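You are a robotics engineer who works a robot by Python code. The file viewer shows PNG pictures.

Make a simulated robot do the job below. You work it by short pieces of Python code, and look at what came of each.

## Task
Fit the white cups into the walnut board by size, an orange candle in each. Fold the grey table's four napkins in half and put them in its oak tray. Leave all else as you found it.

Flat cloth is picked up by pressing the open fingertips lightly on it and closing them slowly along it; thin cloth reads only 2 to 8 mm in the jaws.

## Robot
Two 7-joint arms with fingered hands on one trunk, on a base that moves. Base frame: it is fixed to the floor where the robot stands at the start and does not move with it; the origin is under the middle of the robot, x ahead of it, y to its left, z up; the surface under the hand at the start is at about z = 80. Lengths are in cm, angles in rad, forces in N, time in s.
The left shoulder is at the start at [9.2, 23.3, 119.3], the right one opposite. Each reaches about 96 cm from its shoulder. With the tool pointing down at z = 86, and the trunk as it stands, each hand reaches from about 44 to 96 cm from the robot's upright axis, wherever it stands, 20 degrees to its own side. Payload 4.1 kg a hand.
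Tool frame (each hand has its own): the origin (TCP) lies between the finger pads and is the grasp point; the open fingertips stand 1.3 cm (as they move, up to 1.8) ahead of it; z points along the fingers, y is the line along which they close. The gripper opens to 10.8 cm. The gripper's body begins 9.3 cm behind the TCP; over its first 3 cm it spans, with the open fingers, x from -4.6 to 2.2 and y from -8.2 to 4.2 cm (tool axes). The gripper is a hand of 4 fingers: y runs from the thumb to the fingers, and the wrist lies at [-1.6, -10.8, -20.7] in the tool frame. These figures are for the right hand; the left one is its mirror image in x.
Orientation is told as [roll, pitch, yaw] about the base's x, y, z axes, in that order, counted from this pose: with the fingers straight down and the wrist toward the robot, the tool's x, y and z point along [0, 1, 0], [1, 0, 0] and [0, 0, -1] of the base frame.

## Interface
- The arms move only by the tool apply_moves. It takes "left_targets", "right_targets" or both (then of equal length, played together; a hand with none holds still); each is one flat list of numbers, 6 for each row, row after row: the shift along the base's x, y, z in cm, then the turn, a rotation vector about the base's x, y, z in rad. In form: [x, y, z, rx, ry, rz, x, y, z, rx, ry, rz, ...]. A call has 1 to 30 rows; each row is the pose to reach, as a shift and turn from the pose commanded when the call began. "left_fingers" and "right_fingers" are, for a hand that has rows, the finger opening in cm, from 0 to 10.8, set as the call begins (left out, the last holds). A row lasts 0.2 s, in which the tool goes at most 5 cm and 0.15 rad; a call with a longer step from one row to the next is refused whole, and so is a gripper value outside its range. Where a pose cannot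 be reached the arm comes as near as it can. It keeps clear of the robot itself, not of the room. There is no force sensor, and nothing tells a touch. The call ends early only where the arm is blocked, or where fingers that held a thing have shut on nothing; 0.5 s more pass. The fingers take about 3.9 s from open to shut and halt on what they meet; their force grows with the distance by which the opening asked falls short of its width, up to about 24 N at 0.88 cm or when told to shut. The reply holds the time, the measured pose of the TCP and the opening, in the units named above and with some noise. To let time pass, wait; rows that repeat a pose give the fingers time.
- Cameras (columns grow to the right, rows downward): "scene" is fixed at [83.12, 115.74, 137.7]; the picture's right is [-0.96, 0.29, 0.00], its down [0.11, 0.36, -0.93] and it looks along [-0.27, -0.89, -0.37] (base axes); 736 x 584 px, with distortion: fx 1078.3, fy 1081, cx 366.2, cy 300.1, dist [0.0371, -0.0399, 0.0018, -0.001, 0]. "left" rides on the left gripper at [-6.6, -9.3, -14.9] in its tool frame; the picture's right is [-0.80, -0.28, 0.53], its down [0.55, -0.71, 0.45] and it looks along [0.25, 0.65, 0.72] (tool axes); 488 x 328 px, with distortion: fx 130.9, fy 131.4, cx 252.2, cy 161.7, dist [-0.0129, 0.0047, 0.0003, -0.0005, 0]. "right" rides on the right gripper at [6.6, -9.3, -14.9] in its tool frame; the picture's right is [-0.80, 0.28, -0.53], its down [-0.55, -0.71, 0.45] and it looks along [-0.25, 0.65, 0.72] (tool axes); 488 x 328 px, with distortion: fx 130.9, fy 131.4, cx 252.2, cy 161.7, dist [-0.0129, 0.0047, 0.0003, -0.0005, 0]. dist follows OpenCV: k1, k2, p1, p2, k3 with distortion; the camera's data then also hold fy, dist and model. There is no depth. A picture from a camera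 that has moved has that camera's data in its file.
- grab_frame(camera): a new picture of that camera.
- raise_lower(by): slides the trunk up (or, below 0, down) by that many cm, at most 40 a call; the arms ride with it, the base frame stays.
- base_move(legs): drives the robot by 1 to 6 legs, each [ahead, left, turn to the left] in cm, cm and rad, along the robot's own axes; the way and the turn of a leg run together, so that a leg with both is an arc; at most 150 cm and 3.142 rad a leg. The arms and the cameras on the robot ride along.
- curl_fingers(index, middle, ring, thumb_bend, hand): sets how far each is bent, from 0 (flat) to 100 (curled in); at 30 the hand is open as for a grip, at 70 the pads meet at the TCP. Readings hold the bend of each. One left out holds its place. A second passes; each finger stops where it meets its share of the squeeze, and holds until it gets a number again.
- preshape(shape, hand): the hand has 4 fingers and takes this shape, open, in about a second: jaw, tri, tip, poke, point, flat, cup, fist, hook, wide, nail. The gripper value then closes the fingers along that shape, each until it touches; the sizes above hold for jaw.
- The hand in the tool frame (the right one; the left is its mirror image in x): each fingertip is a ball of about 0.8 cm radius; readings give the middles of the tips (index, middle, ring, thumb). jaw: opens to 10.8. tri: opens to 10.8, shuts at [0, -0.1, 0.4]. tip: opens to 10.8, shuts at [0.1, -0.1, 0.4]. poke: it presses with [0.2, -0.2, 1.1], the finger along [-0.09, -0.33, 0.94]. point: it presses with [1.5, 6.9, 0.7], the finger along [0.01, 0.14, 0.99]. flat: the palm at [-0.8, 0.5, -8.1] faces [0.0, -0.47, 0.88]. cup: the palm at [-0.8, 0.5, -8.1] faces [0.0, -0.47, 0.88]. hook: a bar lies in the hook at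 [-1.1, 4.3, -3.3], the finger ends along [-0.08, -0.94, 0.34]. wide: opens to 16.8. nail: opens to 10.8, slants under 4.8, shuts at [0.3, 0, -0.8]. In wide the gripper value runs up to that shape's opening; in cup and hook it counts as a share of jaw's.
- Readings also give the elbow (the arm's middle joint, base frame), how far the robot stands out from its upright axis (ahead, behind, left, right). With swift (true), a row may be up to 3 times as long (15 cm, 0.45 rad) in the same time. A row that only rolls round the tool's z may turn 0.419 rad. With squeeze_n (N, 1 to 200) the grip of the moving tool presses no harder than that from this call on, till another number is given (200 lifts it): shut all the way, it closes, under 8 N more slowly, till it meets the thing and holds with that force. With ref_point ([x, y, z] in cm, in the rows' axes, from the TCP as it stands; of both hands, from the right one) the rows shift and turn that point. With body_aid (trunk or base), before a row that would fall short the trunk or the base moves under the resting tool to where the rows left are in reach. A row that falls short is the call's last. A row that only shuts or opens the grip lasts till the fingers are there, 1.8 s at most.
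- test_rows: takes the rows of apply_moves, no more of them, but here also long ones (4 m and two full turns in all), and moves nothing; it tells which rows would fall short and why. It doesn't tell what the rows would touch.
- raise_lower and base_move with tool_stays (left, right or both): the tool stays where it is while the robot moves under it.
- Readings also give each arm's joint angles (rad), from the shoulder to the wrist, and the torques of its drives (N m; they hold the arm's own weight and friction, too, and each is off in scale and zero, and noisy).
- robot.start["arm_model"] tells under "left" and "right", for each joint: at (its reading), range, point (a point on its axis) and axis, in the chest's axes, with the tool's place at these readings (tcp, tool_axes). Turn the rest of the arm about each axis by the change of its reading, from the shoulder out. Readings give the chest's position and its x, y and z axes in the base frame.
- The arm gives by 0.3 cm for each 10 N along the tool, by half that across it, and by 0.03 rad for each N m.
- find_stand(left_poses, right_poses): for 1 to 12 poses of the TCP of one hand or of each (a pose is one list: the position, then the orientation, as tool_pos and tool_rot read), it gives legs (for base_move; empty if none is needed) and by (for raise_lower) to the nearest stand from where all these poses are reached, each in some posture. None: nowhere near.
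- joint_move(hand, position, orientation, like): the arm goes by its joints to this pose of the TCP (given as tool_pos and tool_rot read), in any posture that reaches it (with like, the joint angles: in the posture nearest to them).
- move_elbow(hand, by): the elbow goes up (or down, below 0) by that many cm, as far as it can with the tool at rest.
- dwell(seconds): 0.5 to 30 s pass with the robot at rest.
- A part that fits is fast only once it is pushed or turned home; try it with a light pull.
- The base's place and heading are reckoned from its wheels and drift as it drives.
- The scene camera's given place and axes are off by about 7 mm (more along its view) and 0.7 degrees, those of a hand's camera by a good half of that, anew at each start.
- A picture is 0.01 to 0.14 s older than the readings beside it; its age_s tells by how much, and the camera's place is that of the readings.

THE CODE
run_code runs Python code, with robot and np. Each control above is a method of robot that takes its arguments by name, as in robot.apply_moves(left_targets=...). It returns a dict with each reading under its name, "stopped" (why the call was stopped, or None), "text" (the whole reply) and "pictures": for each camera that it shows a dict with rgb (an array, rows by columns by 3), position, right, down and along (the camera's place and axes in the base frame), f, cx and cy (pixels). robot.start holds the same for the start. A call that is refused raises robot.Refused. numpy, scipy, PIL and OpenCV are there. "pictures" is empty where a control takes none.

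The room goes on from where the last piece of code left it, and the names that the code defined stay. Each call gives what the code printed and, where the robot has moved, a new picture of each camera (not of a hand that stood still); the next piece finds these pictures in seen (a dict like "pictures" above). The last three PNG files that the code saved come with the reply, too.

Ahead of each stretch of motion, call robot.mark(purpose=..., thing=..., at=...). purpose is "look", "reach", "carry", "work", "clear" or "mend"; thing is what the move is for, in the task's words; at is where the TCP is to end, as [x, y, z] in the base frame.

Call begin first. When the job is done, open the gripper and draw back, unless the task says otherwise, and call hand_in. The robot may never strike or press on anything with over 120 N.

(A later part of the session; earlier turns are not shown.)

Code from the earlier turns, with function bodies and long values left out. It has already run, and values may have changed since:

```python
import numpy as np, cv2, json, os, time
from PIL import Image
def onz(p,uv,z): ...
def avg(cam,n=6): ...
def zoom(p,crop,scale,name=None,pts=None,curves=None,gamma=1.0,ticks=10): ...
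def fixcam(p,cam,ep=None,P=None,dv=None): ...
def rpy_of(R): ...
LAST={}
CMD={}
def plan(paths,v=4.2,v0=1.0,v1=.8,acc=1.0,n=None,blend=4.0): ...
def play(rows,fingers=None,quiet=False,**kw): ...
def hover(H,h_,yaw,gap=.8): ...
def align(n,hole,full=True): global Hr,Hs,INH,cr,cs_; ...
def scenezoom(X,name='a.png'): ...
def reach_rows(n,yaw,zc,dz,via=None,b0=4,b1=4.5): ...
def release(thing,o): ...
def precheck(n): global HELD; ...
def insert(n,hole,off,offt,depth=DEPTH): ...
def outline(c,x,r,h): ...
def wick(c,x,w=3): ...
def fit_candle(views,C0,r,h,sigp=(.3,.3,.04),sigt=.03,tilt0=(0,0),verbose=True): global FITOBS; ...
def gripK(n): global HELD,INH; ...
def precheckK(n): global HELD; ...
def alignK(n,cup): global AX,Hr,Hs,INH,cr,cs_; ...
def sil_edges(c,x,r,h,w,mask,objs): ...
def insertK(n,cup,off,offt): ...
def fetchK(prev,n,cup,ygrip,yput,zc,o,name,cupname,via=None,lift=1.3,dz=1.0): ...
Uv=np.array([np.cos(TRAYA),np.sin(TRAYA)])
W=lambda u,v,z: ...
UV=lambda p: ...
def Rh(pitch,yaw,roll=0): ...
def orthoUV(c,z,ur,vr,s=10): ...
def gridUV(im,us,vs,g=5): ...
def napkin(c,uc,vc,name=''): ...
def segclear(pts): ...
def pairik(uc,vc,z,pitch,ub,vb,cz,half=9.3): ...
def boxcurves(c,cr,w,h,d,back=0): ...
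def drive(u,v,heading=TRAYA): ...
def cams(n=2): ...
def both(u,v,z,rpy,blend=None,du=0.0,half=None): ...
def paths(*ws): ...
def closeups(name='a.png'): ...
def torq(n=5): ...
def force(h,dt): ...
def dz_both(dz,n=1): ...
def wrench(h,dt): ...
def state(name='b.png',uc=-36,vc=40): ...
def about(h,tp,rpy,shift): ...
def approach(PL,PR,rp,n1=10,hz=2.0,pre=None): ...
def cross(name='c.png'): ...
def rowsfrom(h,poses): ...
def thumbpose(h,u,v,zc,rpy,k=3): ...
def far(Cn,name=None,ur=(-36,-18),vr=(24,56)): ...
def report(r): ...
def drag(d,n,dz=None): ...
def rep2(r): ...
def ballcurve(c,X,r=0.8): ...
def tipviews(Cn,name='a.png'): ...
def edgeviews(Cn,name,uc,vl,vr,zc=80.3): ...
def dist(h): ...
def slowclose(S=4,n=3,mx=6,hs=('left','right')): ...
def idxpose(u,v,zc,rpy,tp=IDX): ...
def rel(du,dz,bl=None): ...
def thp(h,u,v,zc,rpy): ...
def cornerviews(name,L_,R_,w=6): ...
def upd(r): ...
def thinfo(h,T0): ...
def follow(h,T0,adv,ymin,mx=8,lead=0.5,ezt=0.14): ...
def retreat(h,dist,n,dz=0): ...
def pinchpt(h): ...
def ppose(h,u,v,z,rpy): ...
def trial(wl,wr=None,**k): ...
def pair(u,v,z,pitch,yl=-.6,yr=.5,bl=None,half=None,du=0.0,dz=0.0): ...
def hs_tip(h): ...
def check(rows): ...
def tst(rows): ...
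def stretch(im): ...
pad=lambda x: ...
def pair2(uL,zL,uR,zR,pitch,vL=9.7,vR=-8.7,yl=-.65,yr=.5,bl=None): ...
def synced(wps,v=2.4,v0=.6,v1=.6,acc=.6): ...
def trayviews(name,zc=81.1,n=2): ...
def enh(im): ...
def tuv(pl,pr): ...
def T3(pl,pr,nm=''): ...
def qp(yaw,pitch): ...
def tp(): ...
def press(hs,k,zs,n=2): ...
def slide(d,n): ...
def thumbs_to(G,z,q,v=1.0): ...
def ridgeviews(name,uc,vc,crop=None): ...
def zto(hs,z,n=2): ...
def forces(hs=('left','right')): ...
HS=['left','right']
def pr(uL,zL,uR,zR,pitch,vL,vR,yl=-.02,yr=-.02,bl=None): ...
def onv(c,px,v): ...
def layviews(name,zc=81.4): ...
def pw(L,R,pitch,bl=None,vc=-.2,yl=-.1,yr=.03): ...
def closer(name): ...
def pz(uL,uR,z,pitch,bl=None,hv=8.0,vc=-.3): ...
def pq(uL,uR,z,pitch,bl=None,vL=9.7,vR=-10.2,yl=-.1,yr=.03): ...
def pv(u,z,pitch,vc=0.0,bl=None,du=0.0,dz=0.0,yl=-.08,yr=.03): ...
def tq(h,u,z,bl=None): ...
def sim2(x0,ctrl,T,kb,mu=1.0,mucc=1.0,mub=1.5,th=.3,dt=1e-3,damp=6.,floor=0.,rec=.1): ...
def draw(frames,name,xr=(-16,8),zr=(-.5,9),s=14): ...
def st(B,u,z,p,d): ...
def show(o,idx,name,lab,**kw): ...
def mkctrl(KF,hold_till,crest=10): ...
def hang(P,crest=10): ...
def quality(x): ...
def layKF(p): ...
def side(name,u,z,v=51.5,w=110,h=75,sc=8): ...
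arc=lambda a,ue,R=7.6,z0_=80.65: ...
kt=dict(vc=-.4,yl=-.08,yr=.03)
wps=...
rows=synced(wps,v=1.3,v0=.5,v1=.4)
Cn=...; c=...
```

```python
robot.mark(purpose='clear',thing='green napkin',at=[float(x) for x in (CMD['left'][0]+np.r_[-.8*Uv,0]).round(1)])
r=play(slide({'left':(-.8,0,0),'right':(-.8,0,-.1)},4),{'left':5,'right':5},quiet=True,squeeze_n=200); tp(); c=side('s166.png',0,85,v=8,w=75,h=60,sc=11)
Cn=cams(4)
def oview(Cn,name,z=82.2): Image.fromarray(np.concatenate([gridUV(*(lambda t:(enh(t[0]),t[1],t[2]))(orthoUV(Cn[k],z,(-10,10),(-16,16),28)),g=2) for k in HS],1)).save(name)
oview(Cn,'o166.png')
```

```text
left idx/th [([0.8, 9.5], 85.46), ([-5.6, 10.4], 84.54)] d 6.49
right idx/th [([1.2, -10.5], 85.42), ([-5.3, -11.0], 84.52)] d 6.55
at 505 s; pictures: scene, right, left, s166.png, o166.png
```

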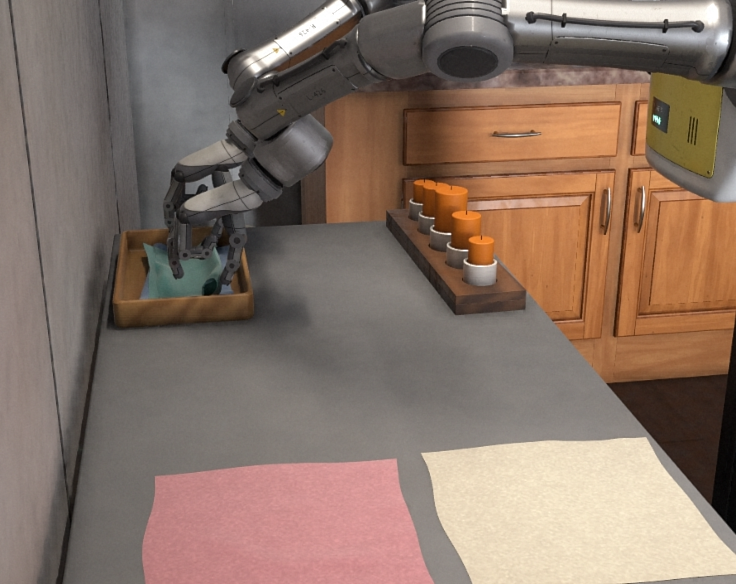

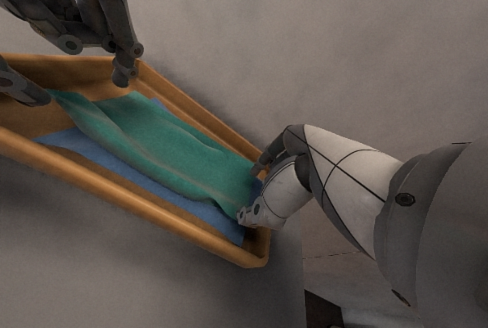

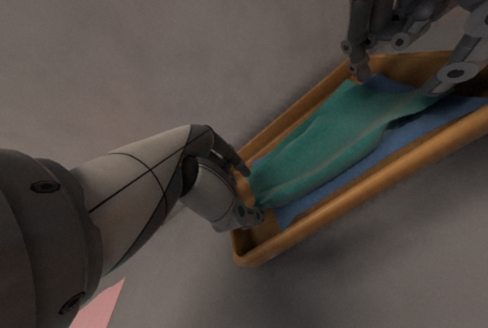

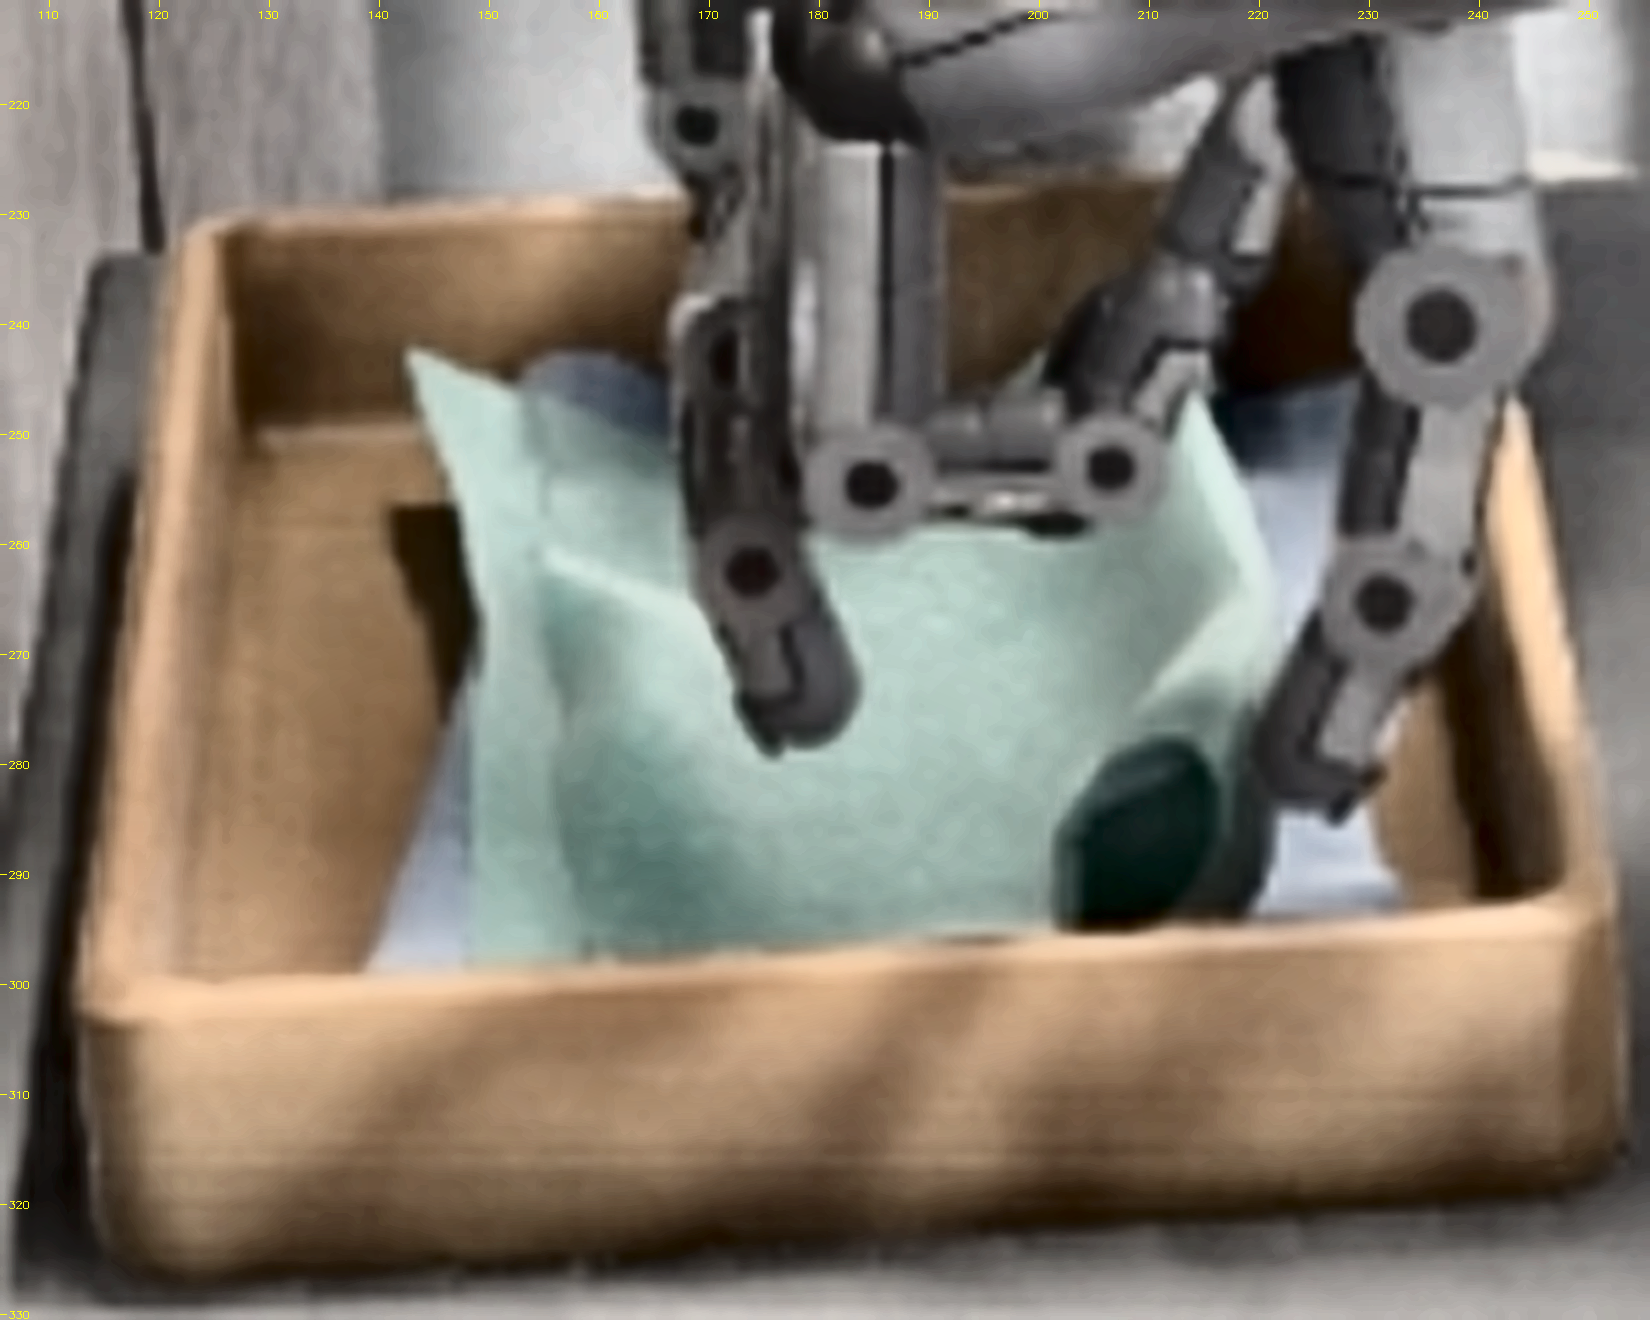

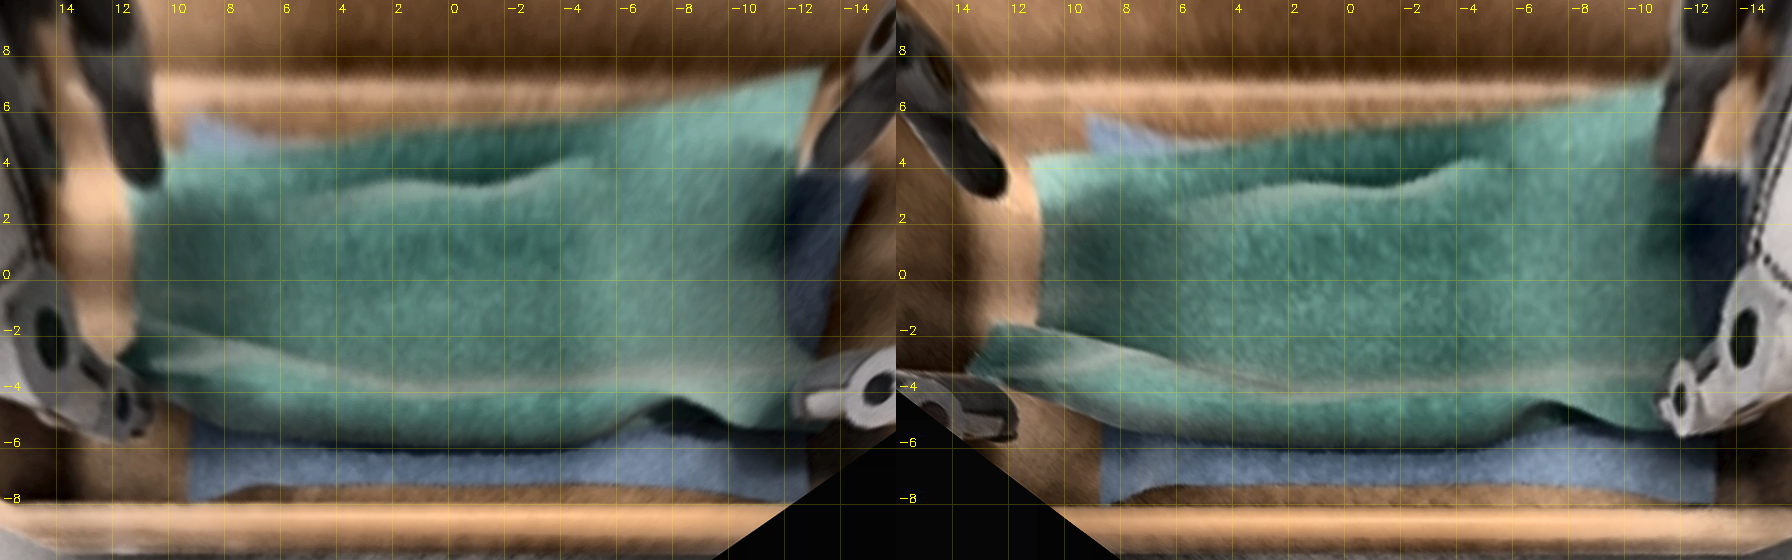

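```python
for nm,px,v in (('loop top L',(212,277.5),11.5),('loop back L',(201.5,288),11.5),('loop front L',(216.5,284),11.5),('front v8',(221.5,285),8),('mid crest',(220,265),0),('R',(213,246),-10)): print(nm,onv(c,px,v))
Image.fromarray(np.concatenate([enh(zoom(Cn['left'],(220,50,470,260),4,None,gamma=.8)),enh(zoom(Cn['right'],(30,60,280,270),4,None,gamma=.8))],1)).save('h166.png')
```

```text
loop top L [-4.13 11.5  85.16]
loop back L [-2.6  11.5  83.69]
loop front L [-4.71 11.5  84.15]
front v8 [-5.49  8.   82.64]
mid crest [-5.62  0.   82.83]
R [ -4.92 -10.    82.52]
at 505 s; pictures: h166.png
```

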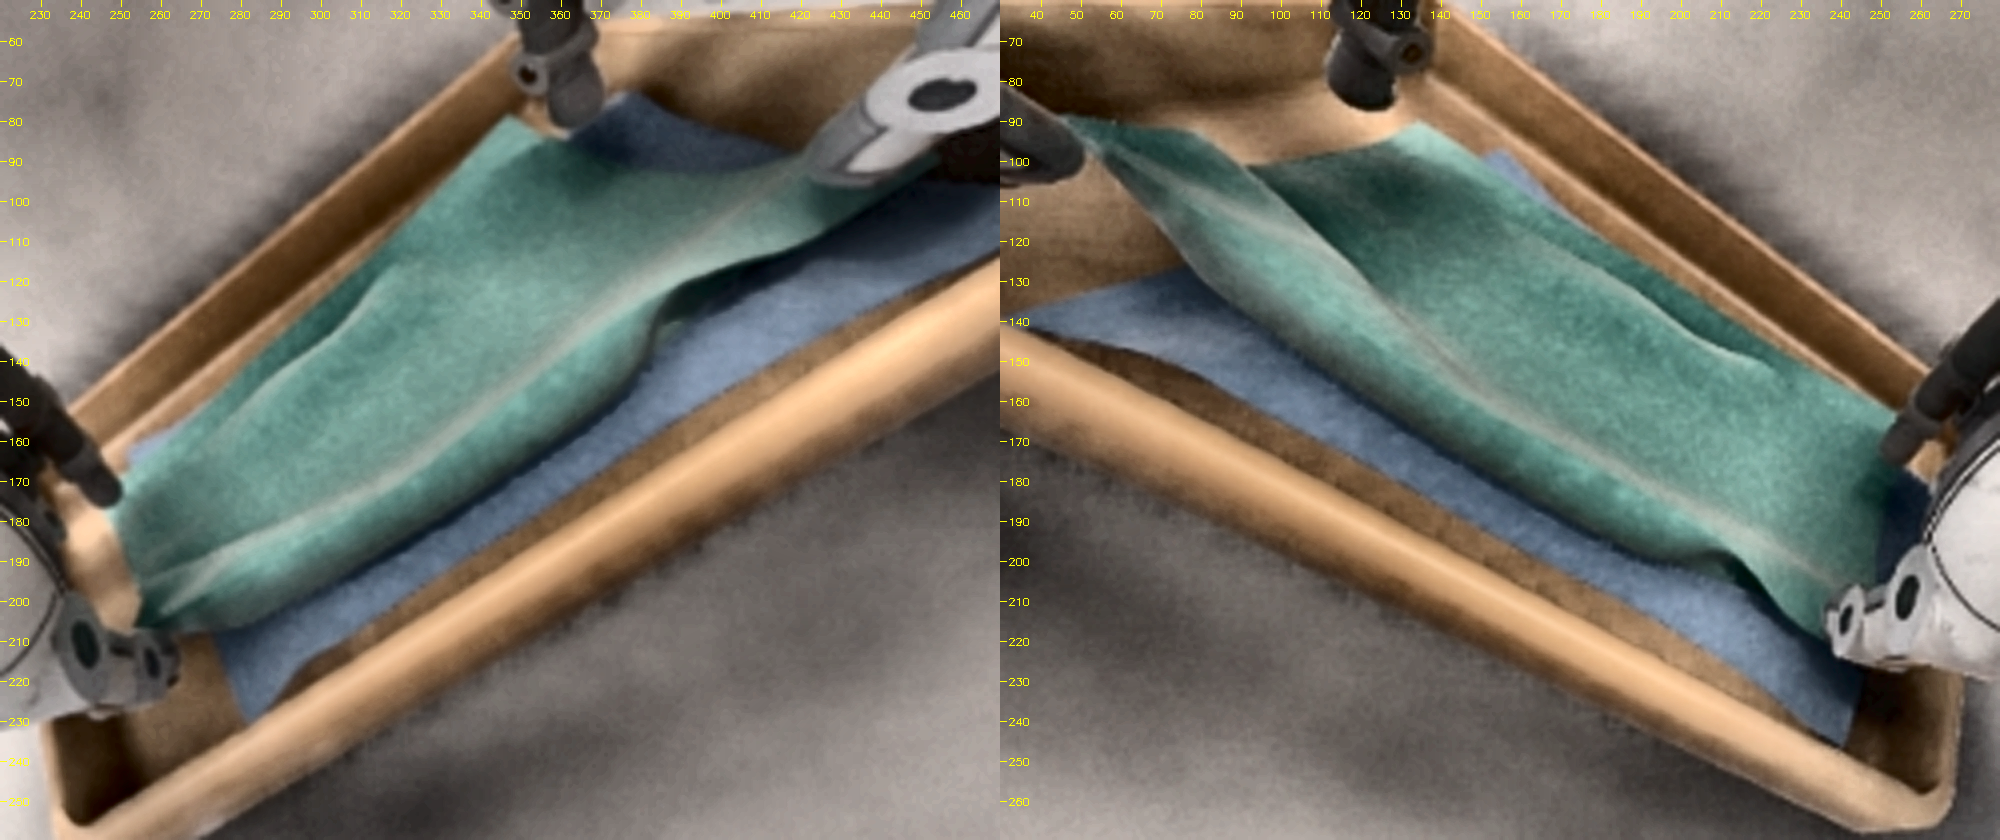

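```python
rows=plan({h:[(CMD[h][0]+np.r_[-1.2*Uv,1.6],rpy_of(CMD[h][1]),1.0),(CMD[h][0]+np.r_[-2*Uv,7],qp(-.05 if h=='left' else .02,.1))] for h in HS},v=2.0,v0=.6,v1=.8)
if tst(rows):
    robot.mark(purpose='clear',thing='green napkin',at=[float(x) for x in (CMD['left'][0]+rows['left'][-1,:3]).round(1)])
    r=play(rows,quiet=True); Cn=closer('167')
```

```text
5 every row is in reach
at 507 s; pictures: scene, right, left, s167.png, o167.png
```

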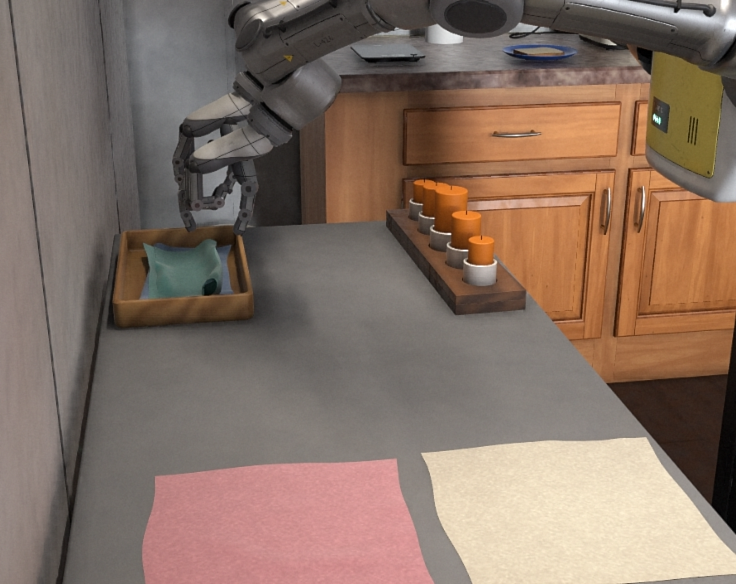

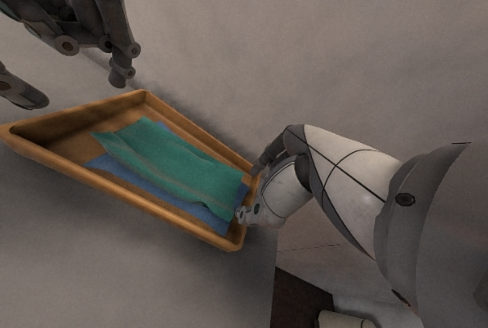

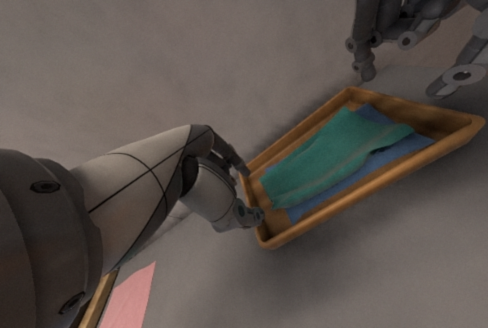

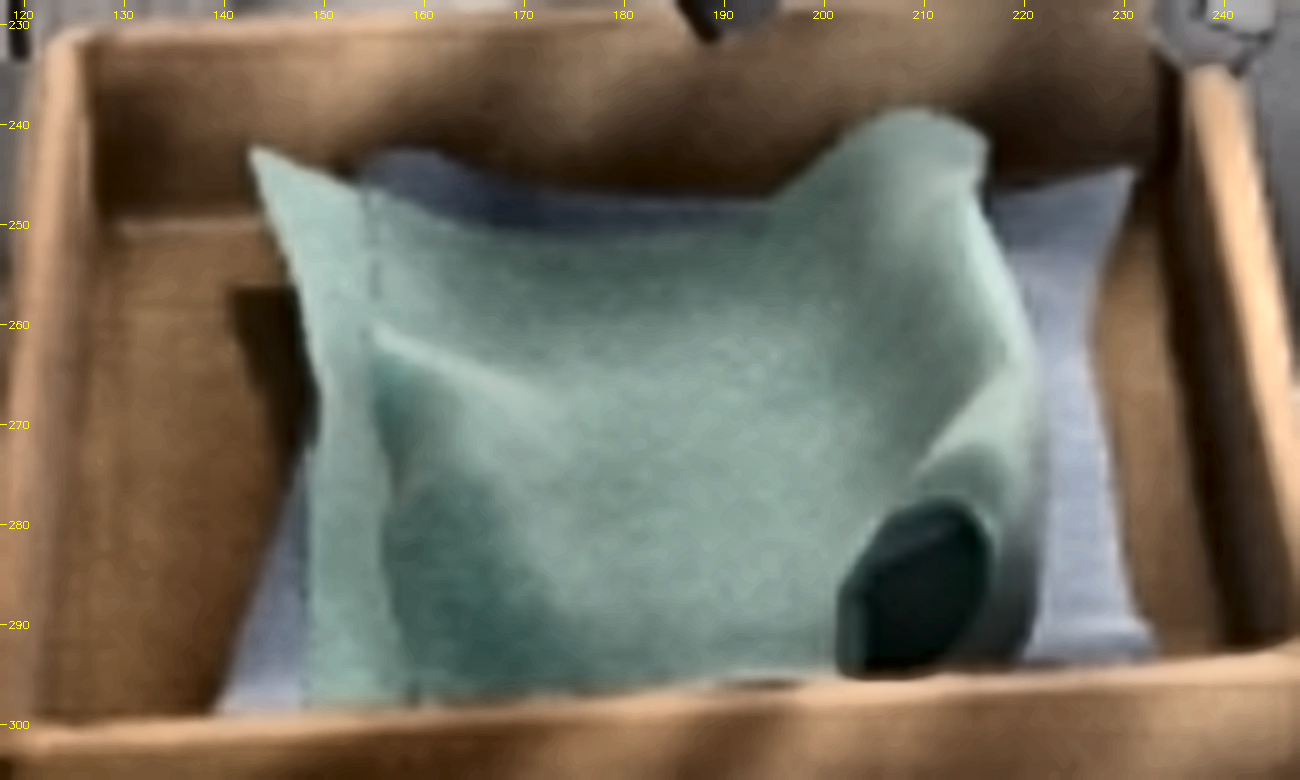

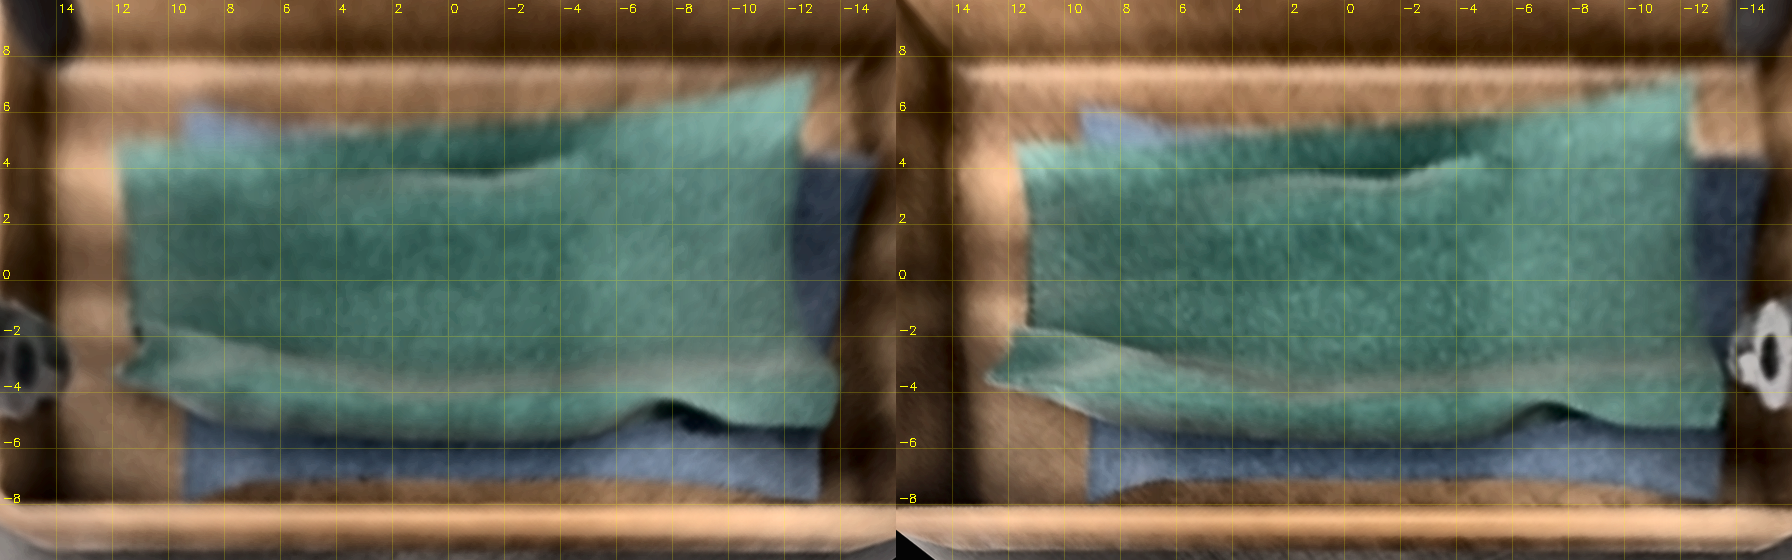

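```python
PP={h:np.array([0,-.1,.4]) for h in HS}
q=qp(-.08,0.0)
pl_=lambda u,z,v=10.2:ppose('left',u,v,z,q)
rows1=plan({'left':[(pl_(-.3,87.5),q,2.0),(pl_(-.4,83.5),q)]},v=1.2,v0=.6,v1=.5,n=9)
if tst(rows1):
    check(rows1)
    robot.mark(purpose='work',thing='green napkin',at=[float(x) for x in pl_(-4.4,82.9).round(1)])
    r=play(rows1,{'left':0.0},quiet=True,squeeze_n=200)
    rows=plan({'left':[(pl_(-2.6,83.3),q,1.0),(pl_(-4.4,82.9),q)]},v=.8,v0=.5,v1=.4); check(rows)
    r=play(rows,quiet=True); tp(); Cn=closer('168')
```

```text
9 every row is in reach
{'left': 'umax 4.7 rim 3.6 cand 22.7'} cams 0.0
{'left': 'umax 4.0 rim 1.3 cand 19.7'} cams 0.0
left idx/th [([-4.1, 10.1], 82.99), ([-4.9, 10.2], 83.09)] d 0.84
right idx/th [([-0.8, -10.6], 92.28), ([-7.3, -11.0], 91.68)] d 6.55
at 512 s; pictures: scene, left, s168.png, o168.png
```

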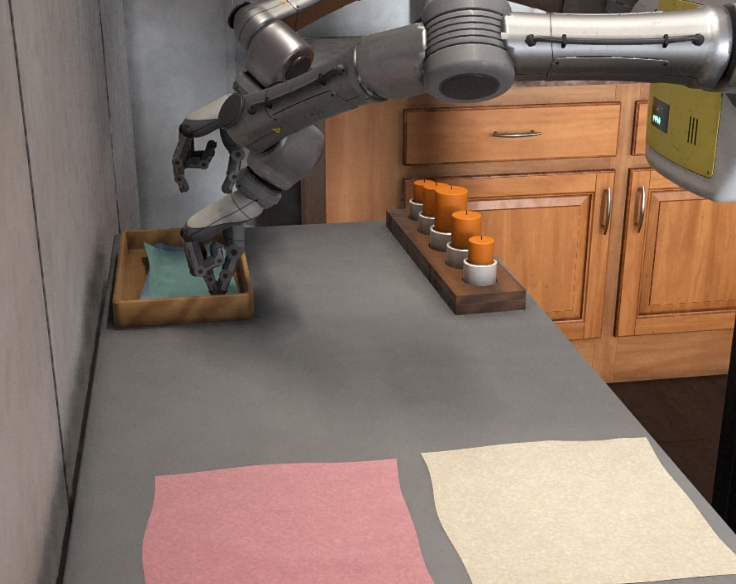

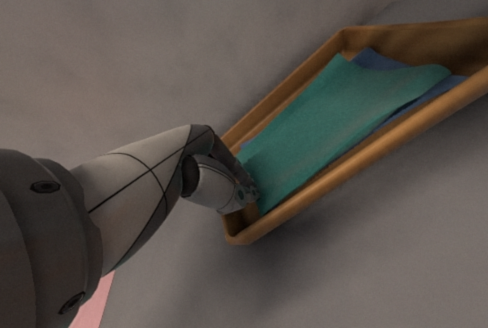

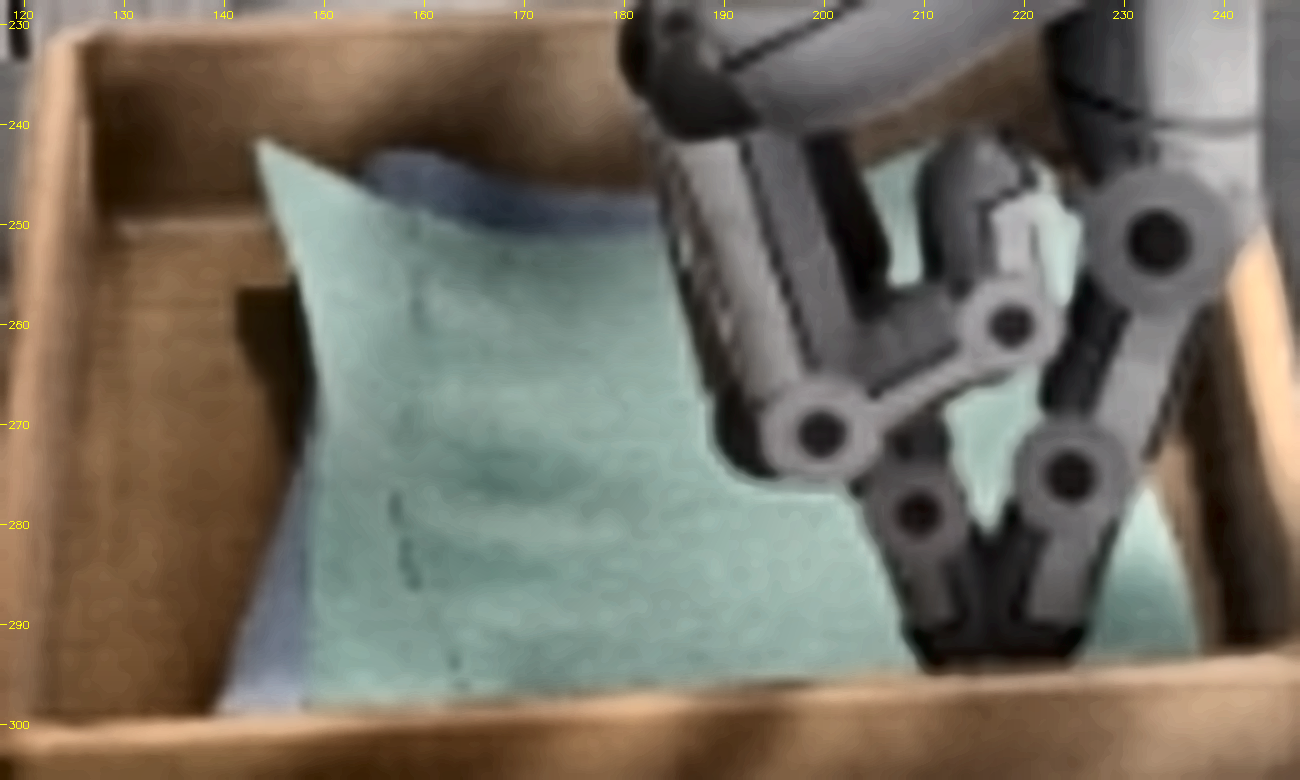

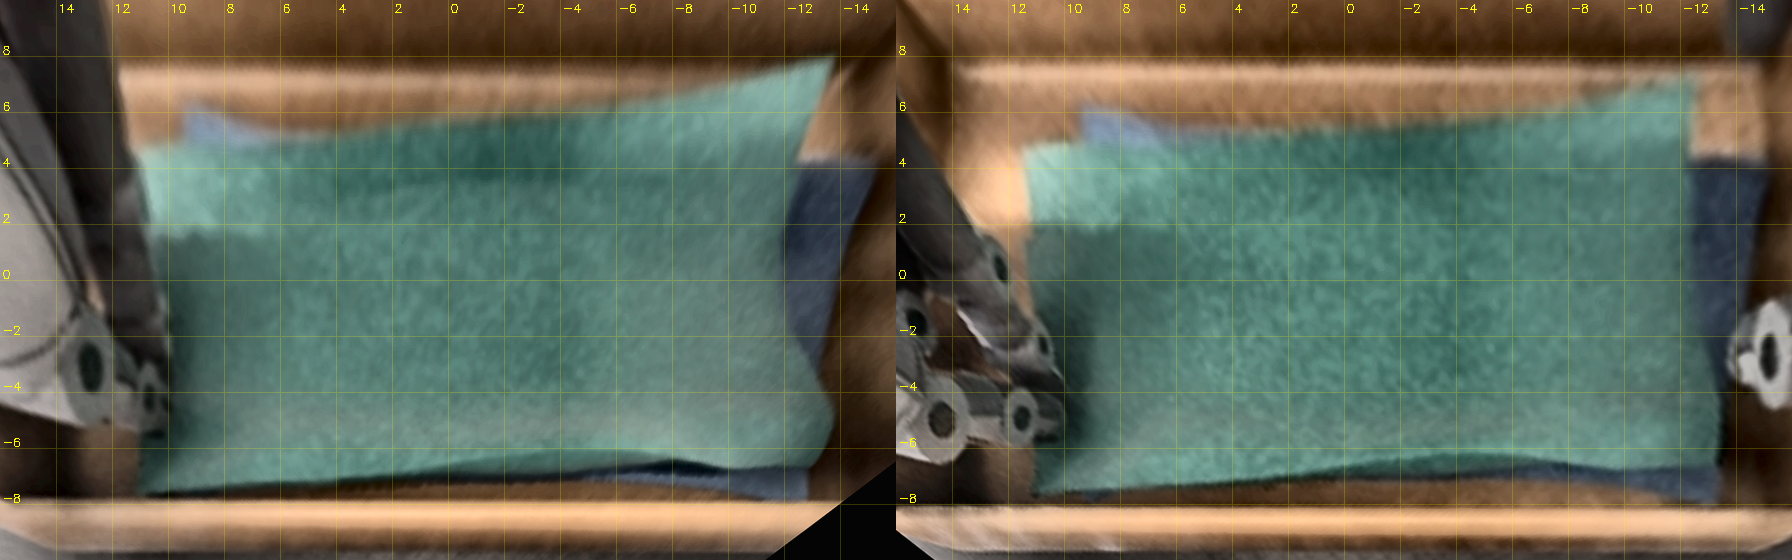

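```python
qH={'left':qp(-.05,.02),'right':qp(.02,.02)}
P={'left':[(CMD['left'][0]+np.r_[.3*Uv,5],qH['left'],2.5),(W(-24,28,94),qH['left'])],'right':[(W(-10,-8,94),qH['right'],3),(W(-24,7.6,94),qH['right'])]}
rows=plan(P,v=3.6,v0=.7,v1=.8)
if tst(rows):
    check(rows)
    print(robot.find_stand(left_poses=[list(W(-36.6,78.3,81))+list(qH['left'])],right_poses=[list(W(-36.6,58,81))+list(qH['right'])])['text'][:300])
```

```text
12 every row is in reach
{'left': 'umax 0.7 rim 1.9 cand 12.7', 'right': 'umax -0.6 rim 7.7 cand 9.4'} cams 7.8
legs: [[0.0, 15.0, 0.0]]
by: 0.0
at 514 s; pictures: scene
```

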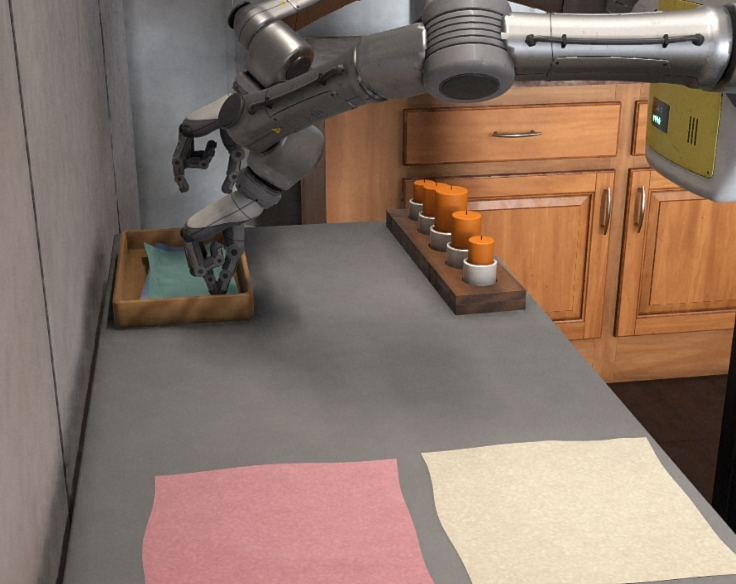

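```python
robot.mark(purpose='reach',thing='cream napkin',at=[float(x) for x in W(-36.6,78.3,84).round(1)])
r=play(rows,{'left':7.5,'right':7.5},quiet=True)
r=drive(-82.5,48); tp()
Cn=cams(4); Cn['scene']=fixcam(avg('scene',4),'scene')
for k in Cn:
    try: napkin(Cn[k],-36.6,68,k)
    except Exception as e: print(k,e)
ims=[gridUV(enh(im),us,vs,g=2) for im,us,vs in (orthoUV(Cn[k],80.3,(-52,-21),(52,84),19) for k in Cn)]
Image.fromarray(np.concatenate(ims,1)).save('o169.png')
```

```text
t=519.6 stopped=None base=[-10.37, 19.47, -0.112]
 left pos [47.95, 24.62, 94.03] rot [0.004, -0.016, -0.157] open 7.61 bend [42.0, 93.0, 95.0, 41.0] q [ 2.01  0.89 -2.04  2.04 -2.08  0.89 -1.38]
 right pos [45.73, 4.29, 94.01] rot [0.0, -0.021, -0.087] open 7.58 bend [42.0, 93.0, 95.0, 41.0] q [ 1.73  0.92 -1.66  2.02 -2.12  1.18 -1.51]
 base uv [-82.7  49. ]
left idx/th [([-20.9, 60.7], 93.67), ([-29.8, 61.5], 93.69)] d 9.02
right idx/th [([-20.8, 40.5], 93.75), ([-29.8, 39.8], 93.64)] d 9.08
left far,near,mid {9.3: (-23.6, -38.6, -31.1), 0: (-27.5, -40.5, -34.0), -9.3: (-24.3, -42.3, -33.3)} left,right [(81.3, 56.5), (81.5, 56.3)]
right far,near,mid {} left,right []
scene far,near,mid {9.3: (-24.0, -48.7, -36.35), 0: (-23.5, -48.9, -36.2), -9.3: (-24.5, -49.4, -36.95)} left,right [(79.5, 56.0), (80.9, 55.7), (81.2, 56.3)]
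at 520 s; pictures: scene, right, left, o169.png
```

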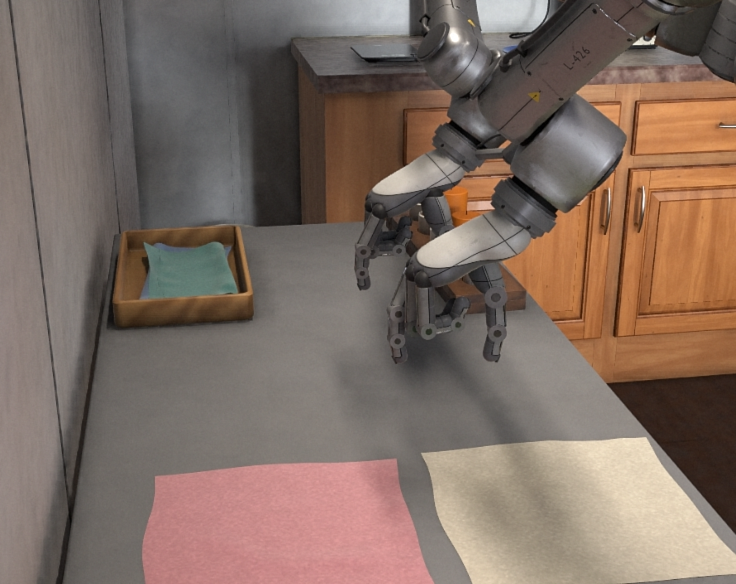

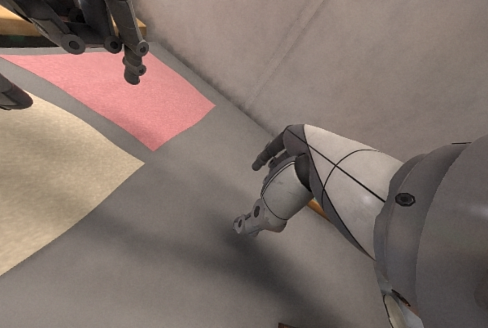

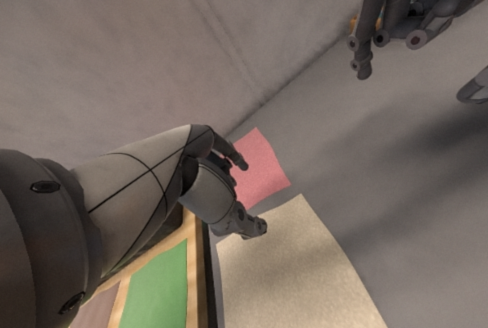

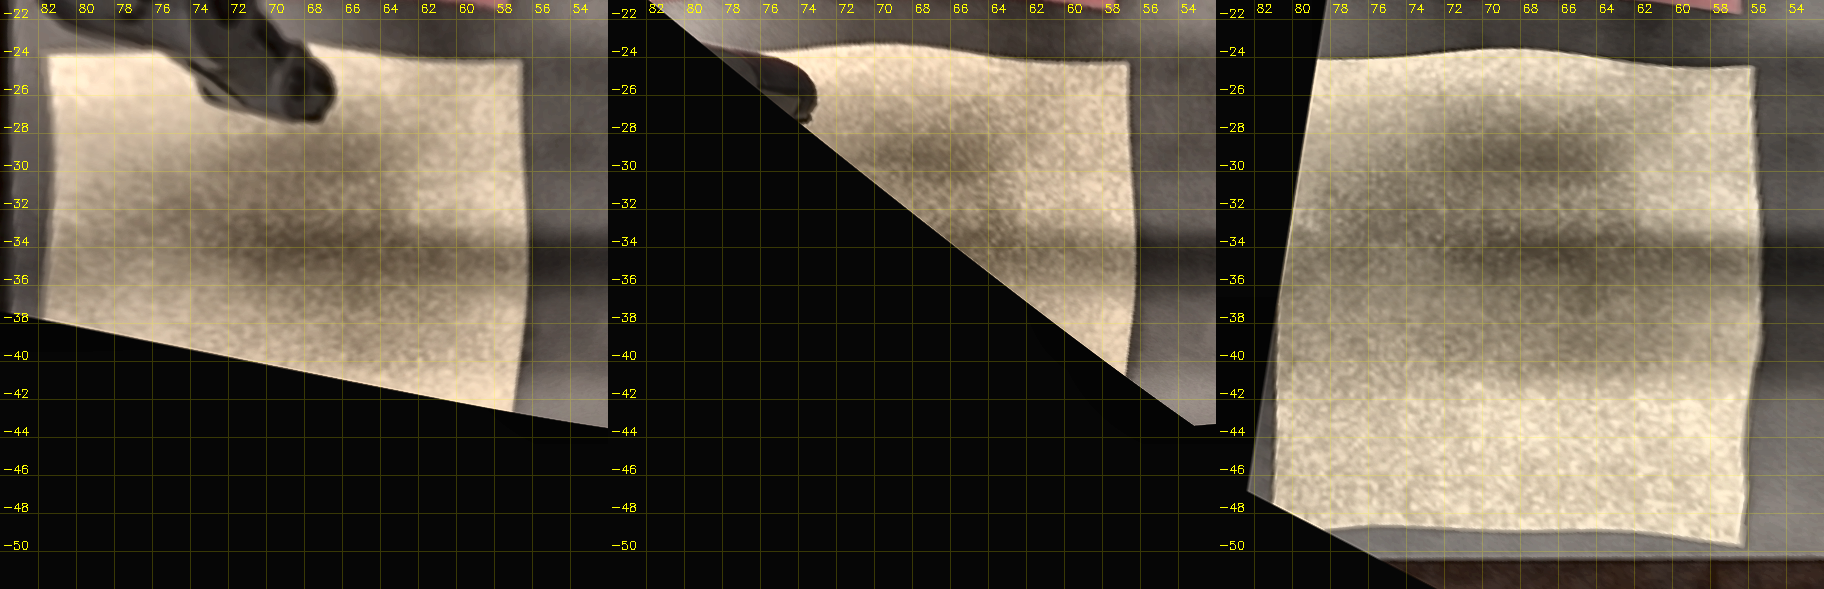

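```python
qH={'left':qp(-.05,.01),'right':qp(.04,.01)}
G={'left':(-36.8,79.2),'right':(-37.2,58.8)}
rows=plan({h:[(W(G[h][0]+1.5,G[h][1]-2.5,86.5),qH[h],3.0),(W(*G[h],83.5),qH[h],1),(W(*G[h],81.9),qH[h])] for h in HS},v=3.6,v0=.8,v1=.5,acc=.7)
if tst(rows):
    check(rows)
    r=play(rows,quiet=True); tp(); TQ0={h:np.array(LAST[h+'_joint torques']) for h in HS}
    r=play(zto(HS,81.0,2),quiet=True); forces(); tp()
    Cn=ridgeviews('170',-37,69)
```

```text
11 every row is in reach
{'left': 'umax -21.1 rim 47.8 cand 37.1', 'right': 'umax -21.1 rim 28.7 cand 21.6'} cams 7.9
left idx/th [([-32.2, 78.9], 81.5), ([-41.2, 79.8], 81.58)] d 9.02
right idx/th [([-32.7, 58.8], 81.6), ([-41.7, 58.1], 81.57)] d 9.08
   left ez 0.29 open 7.58 F [ 2.  -1.8  7.8]
   right ez 0.26 open 7.51 F [ 0.2 -1.9  9.3]
left idx/th [([-32.3, 78.9], 80.87), ([-41.3, 79.8], 81.01)] d 9.02
right idx/th [([-32.8, 58.8], 80.93), ([-41.7, 58.0], 80.93)] d 8.93
at 524 s; pictures: scene, right, left, o170.png, s170.png
```

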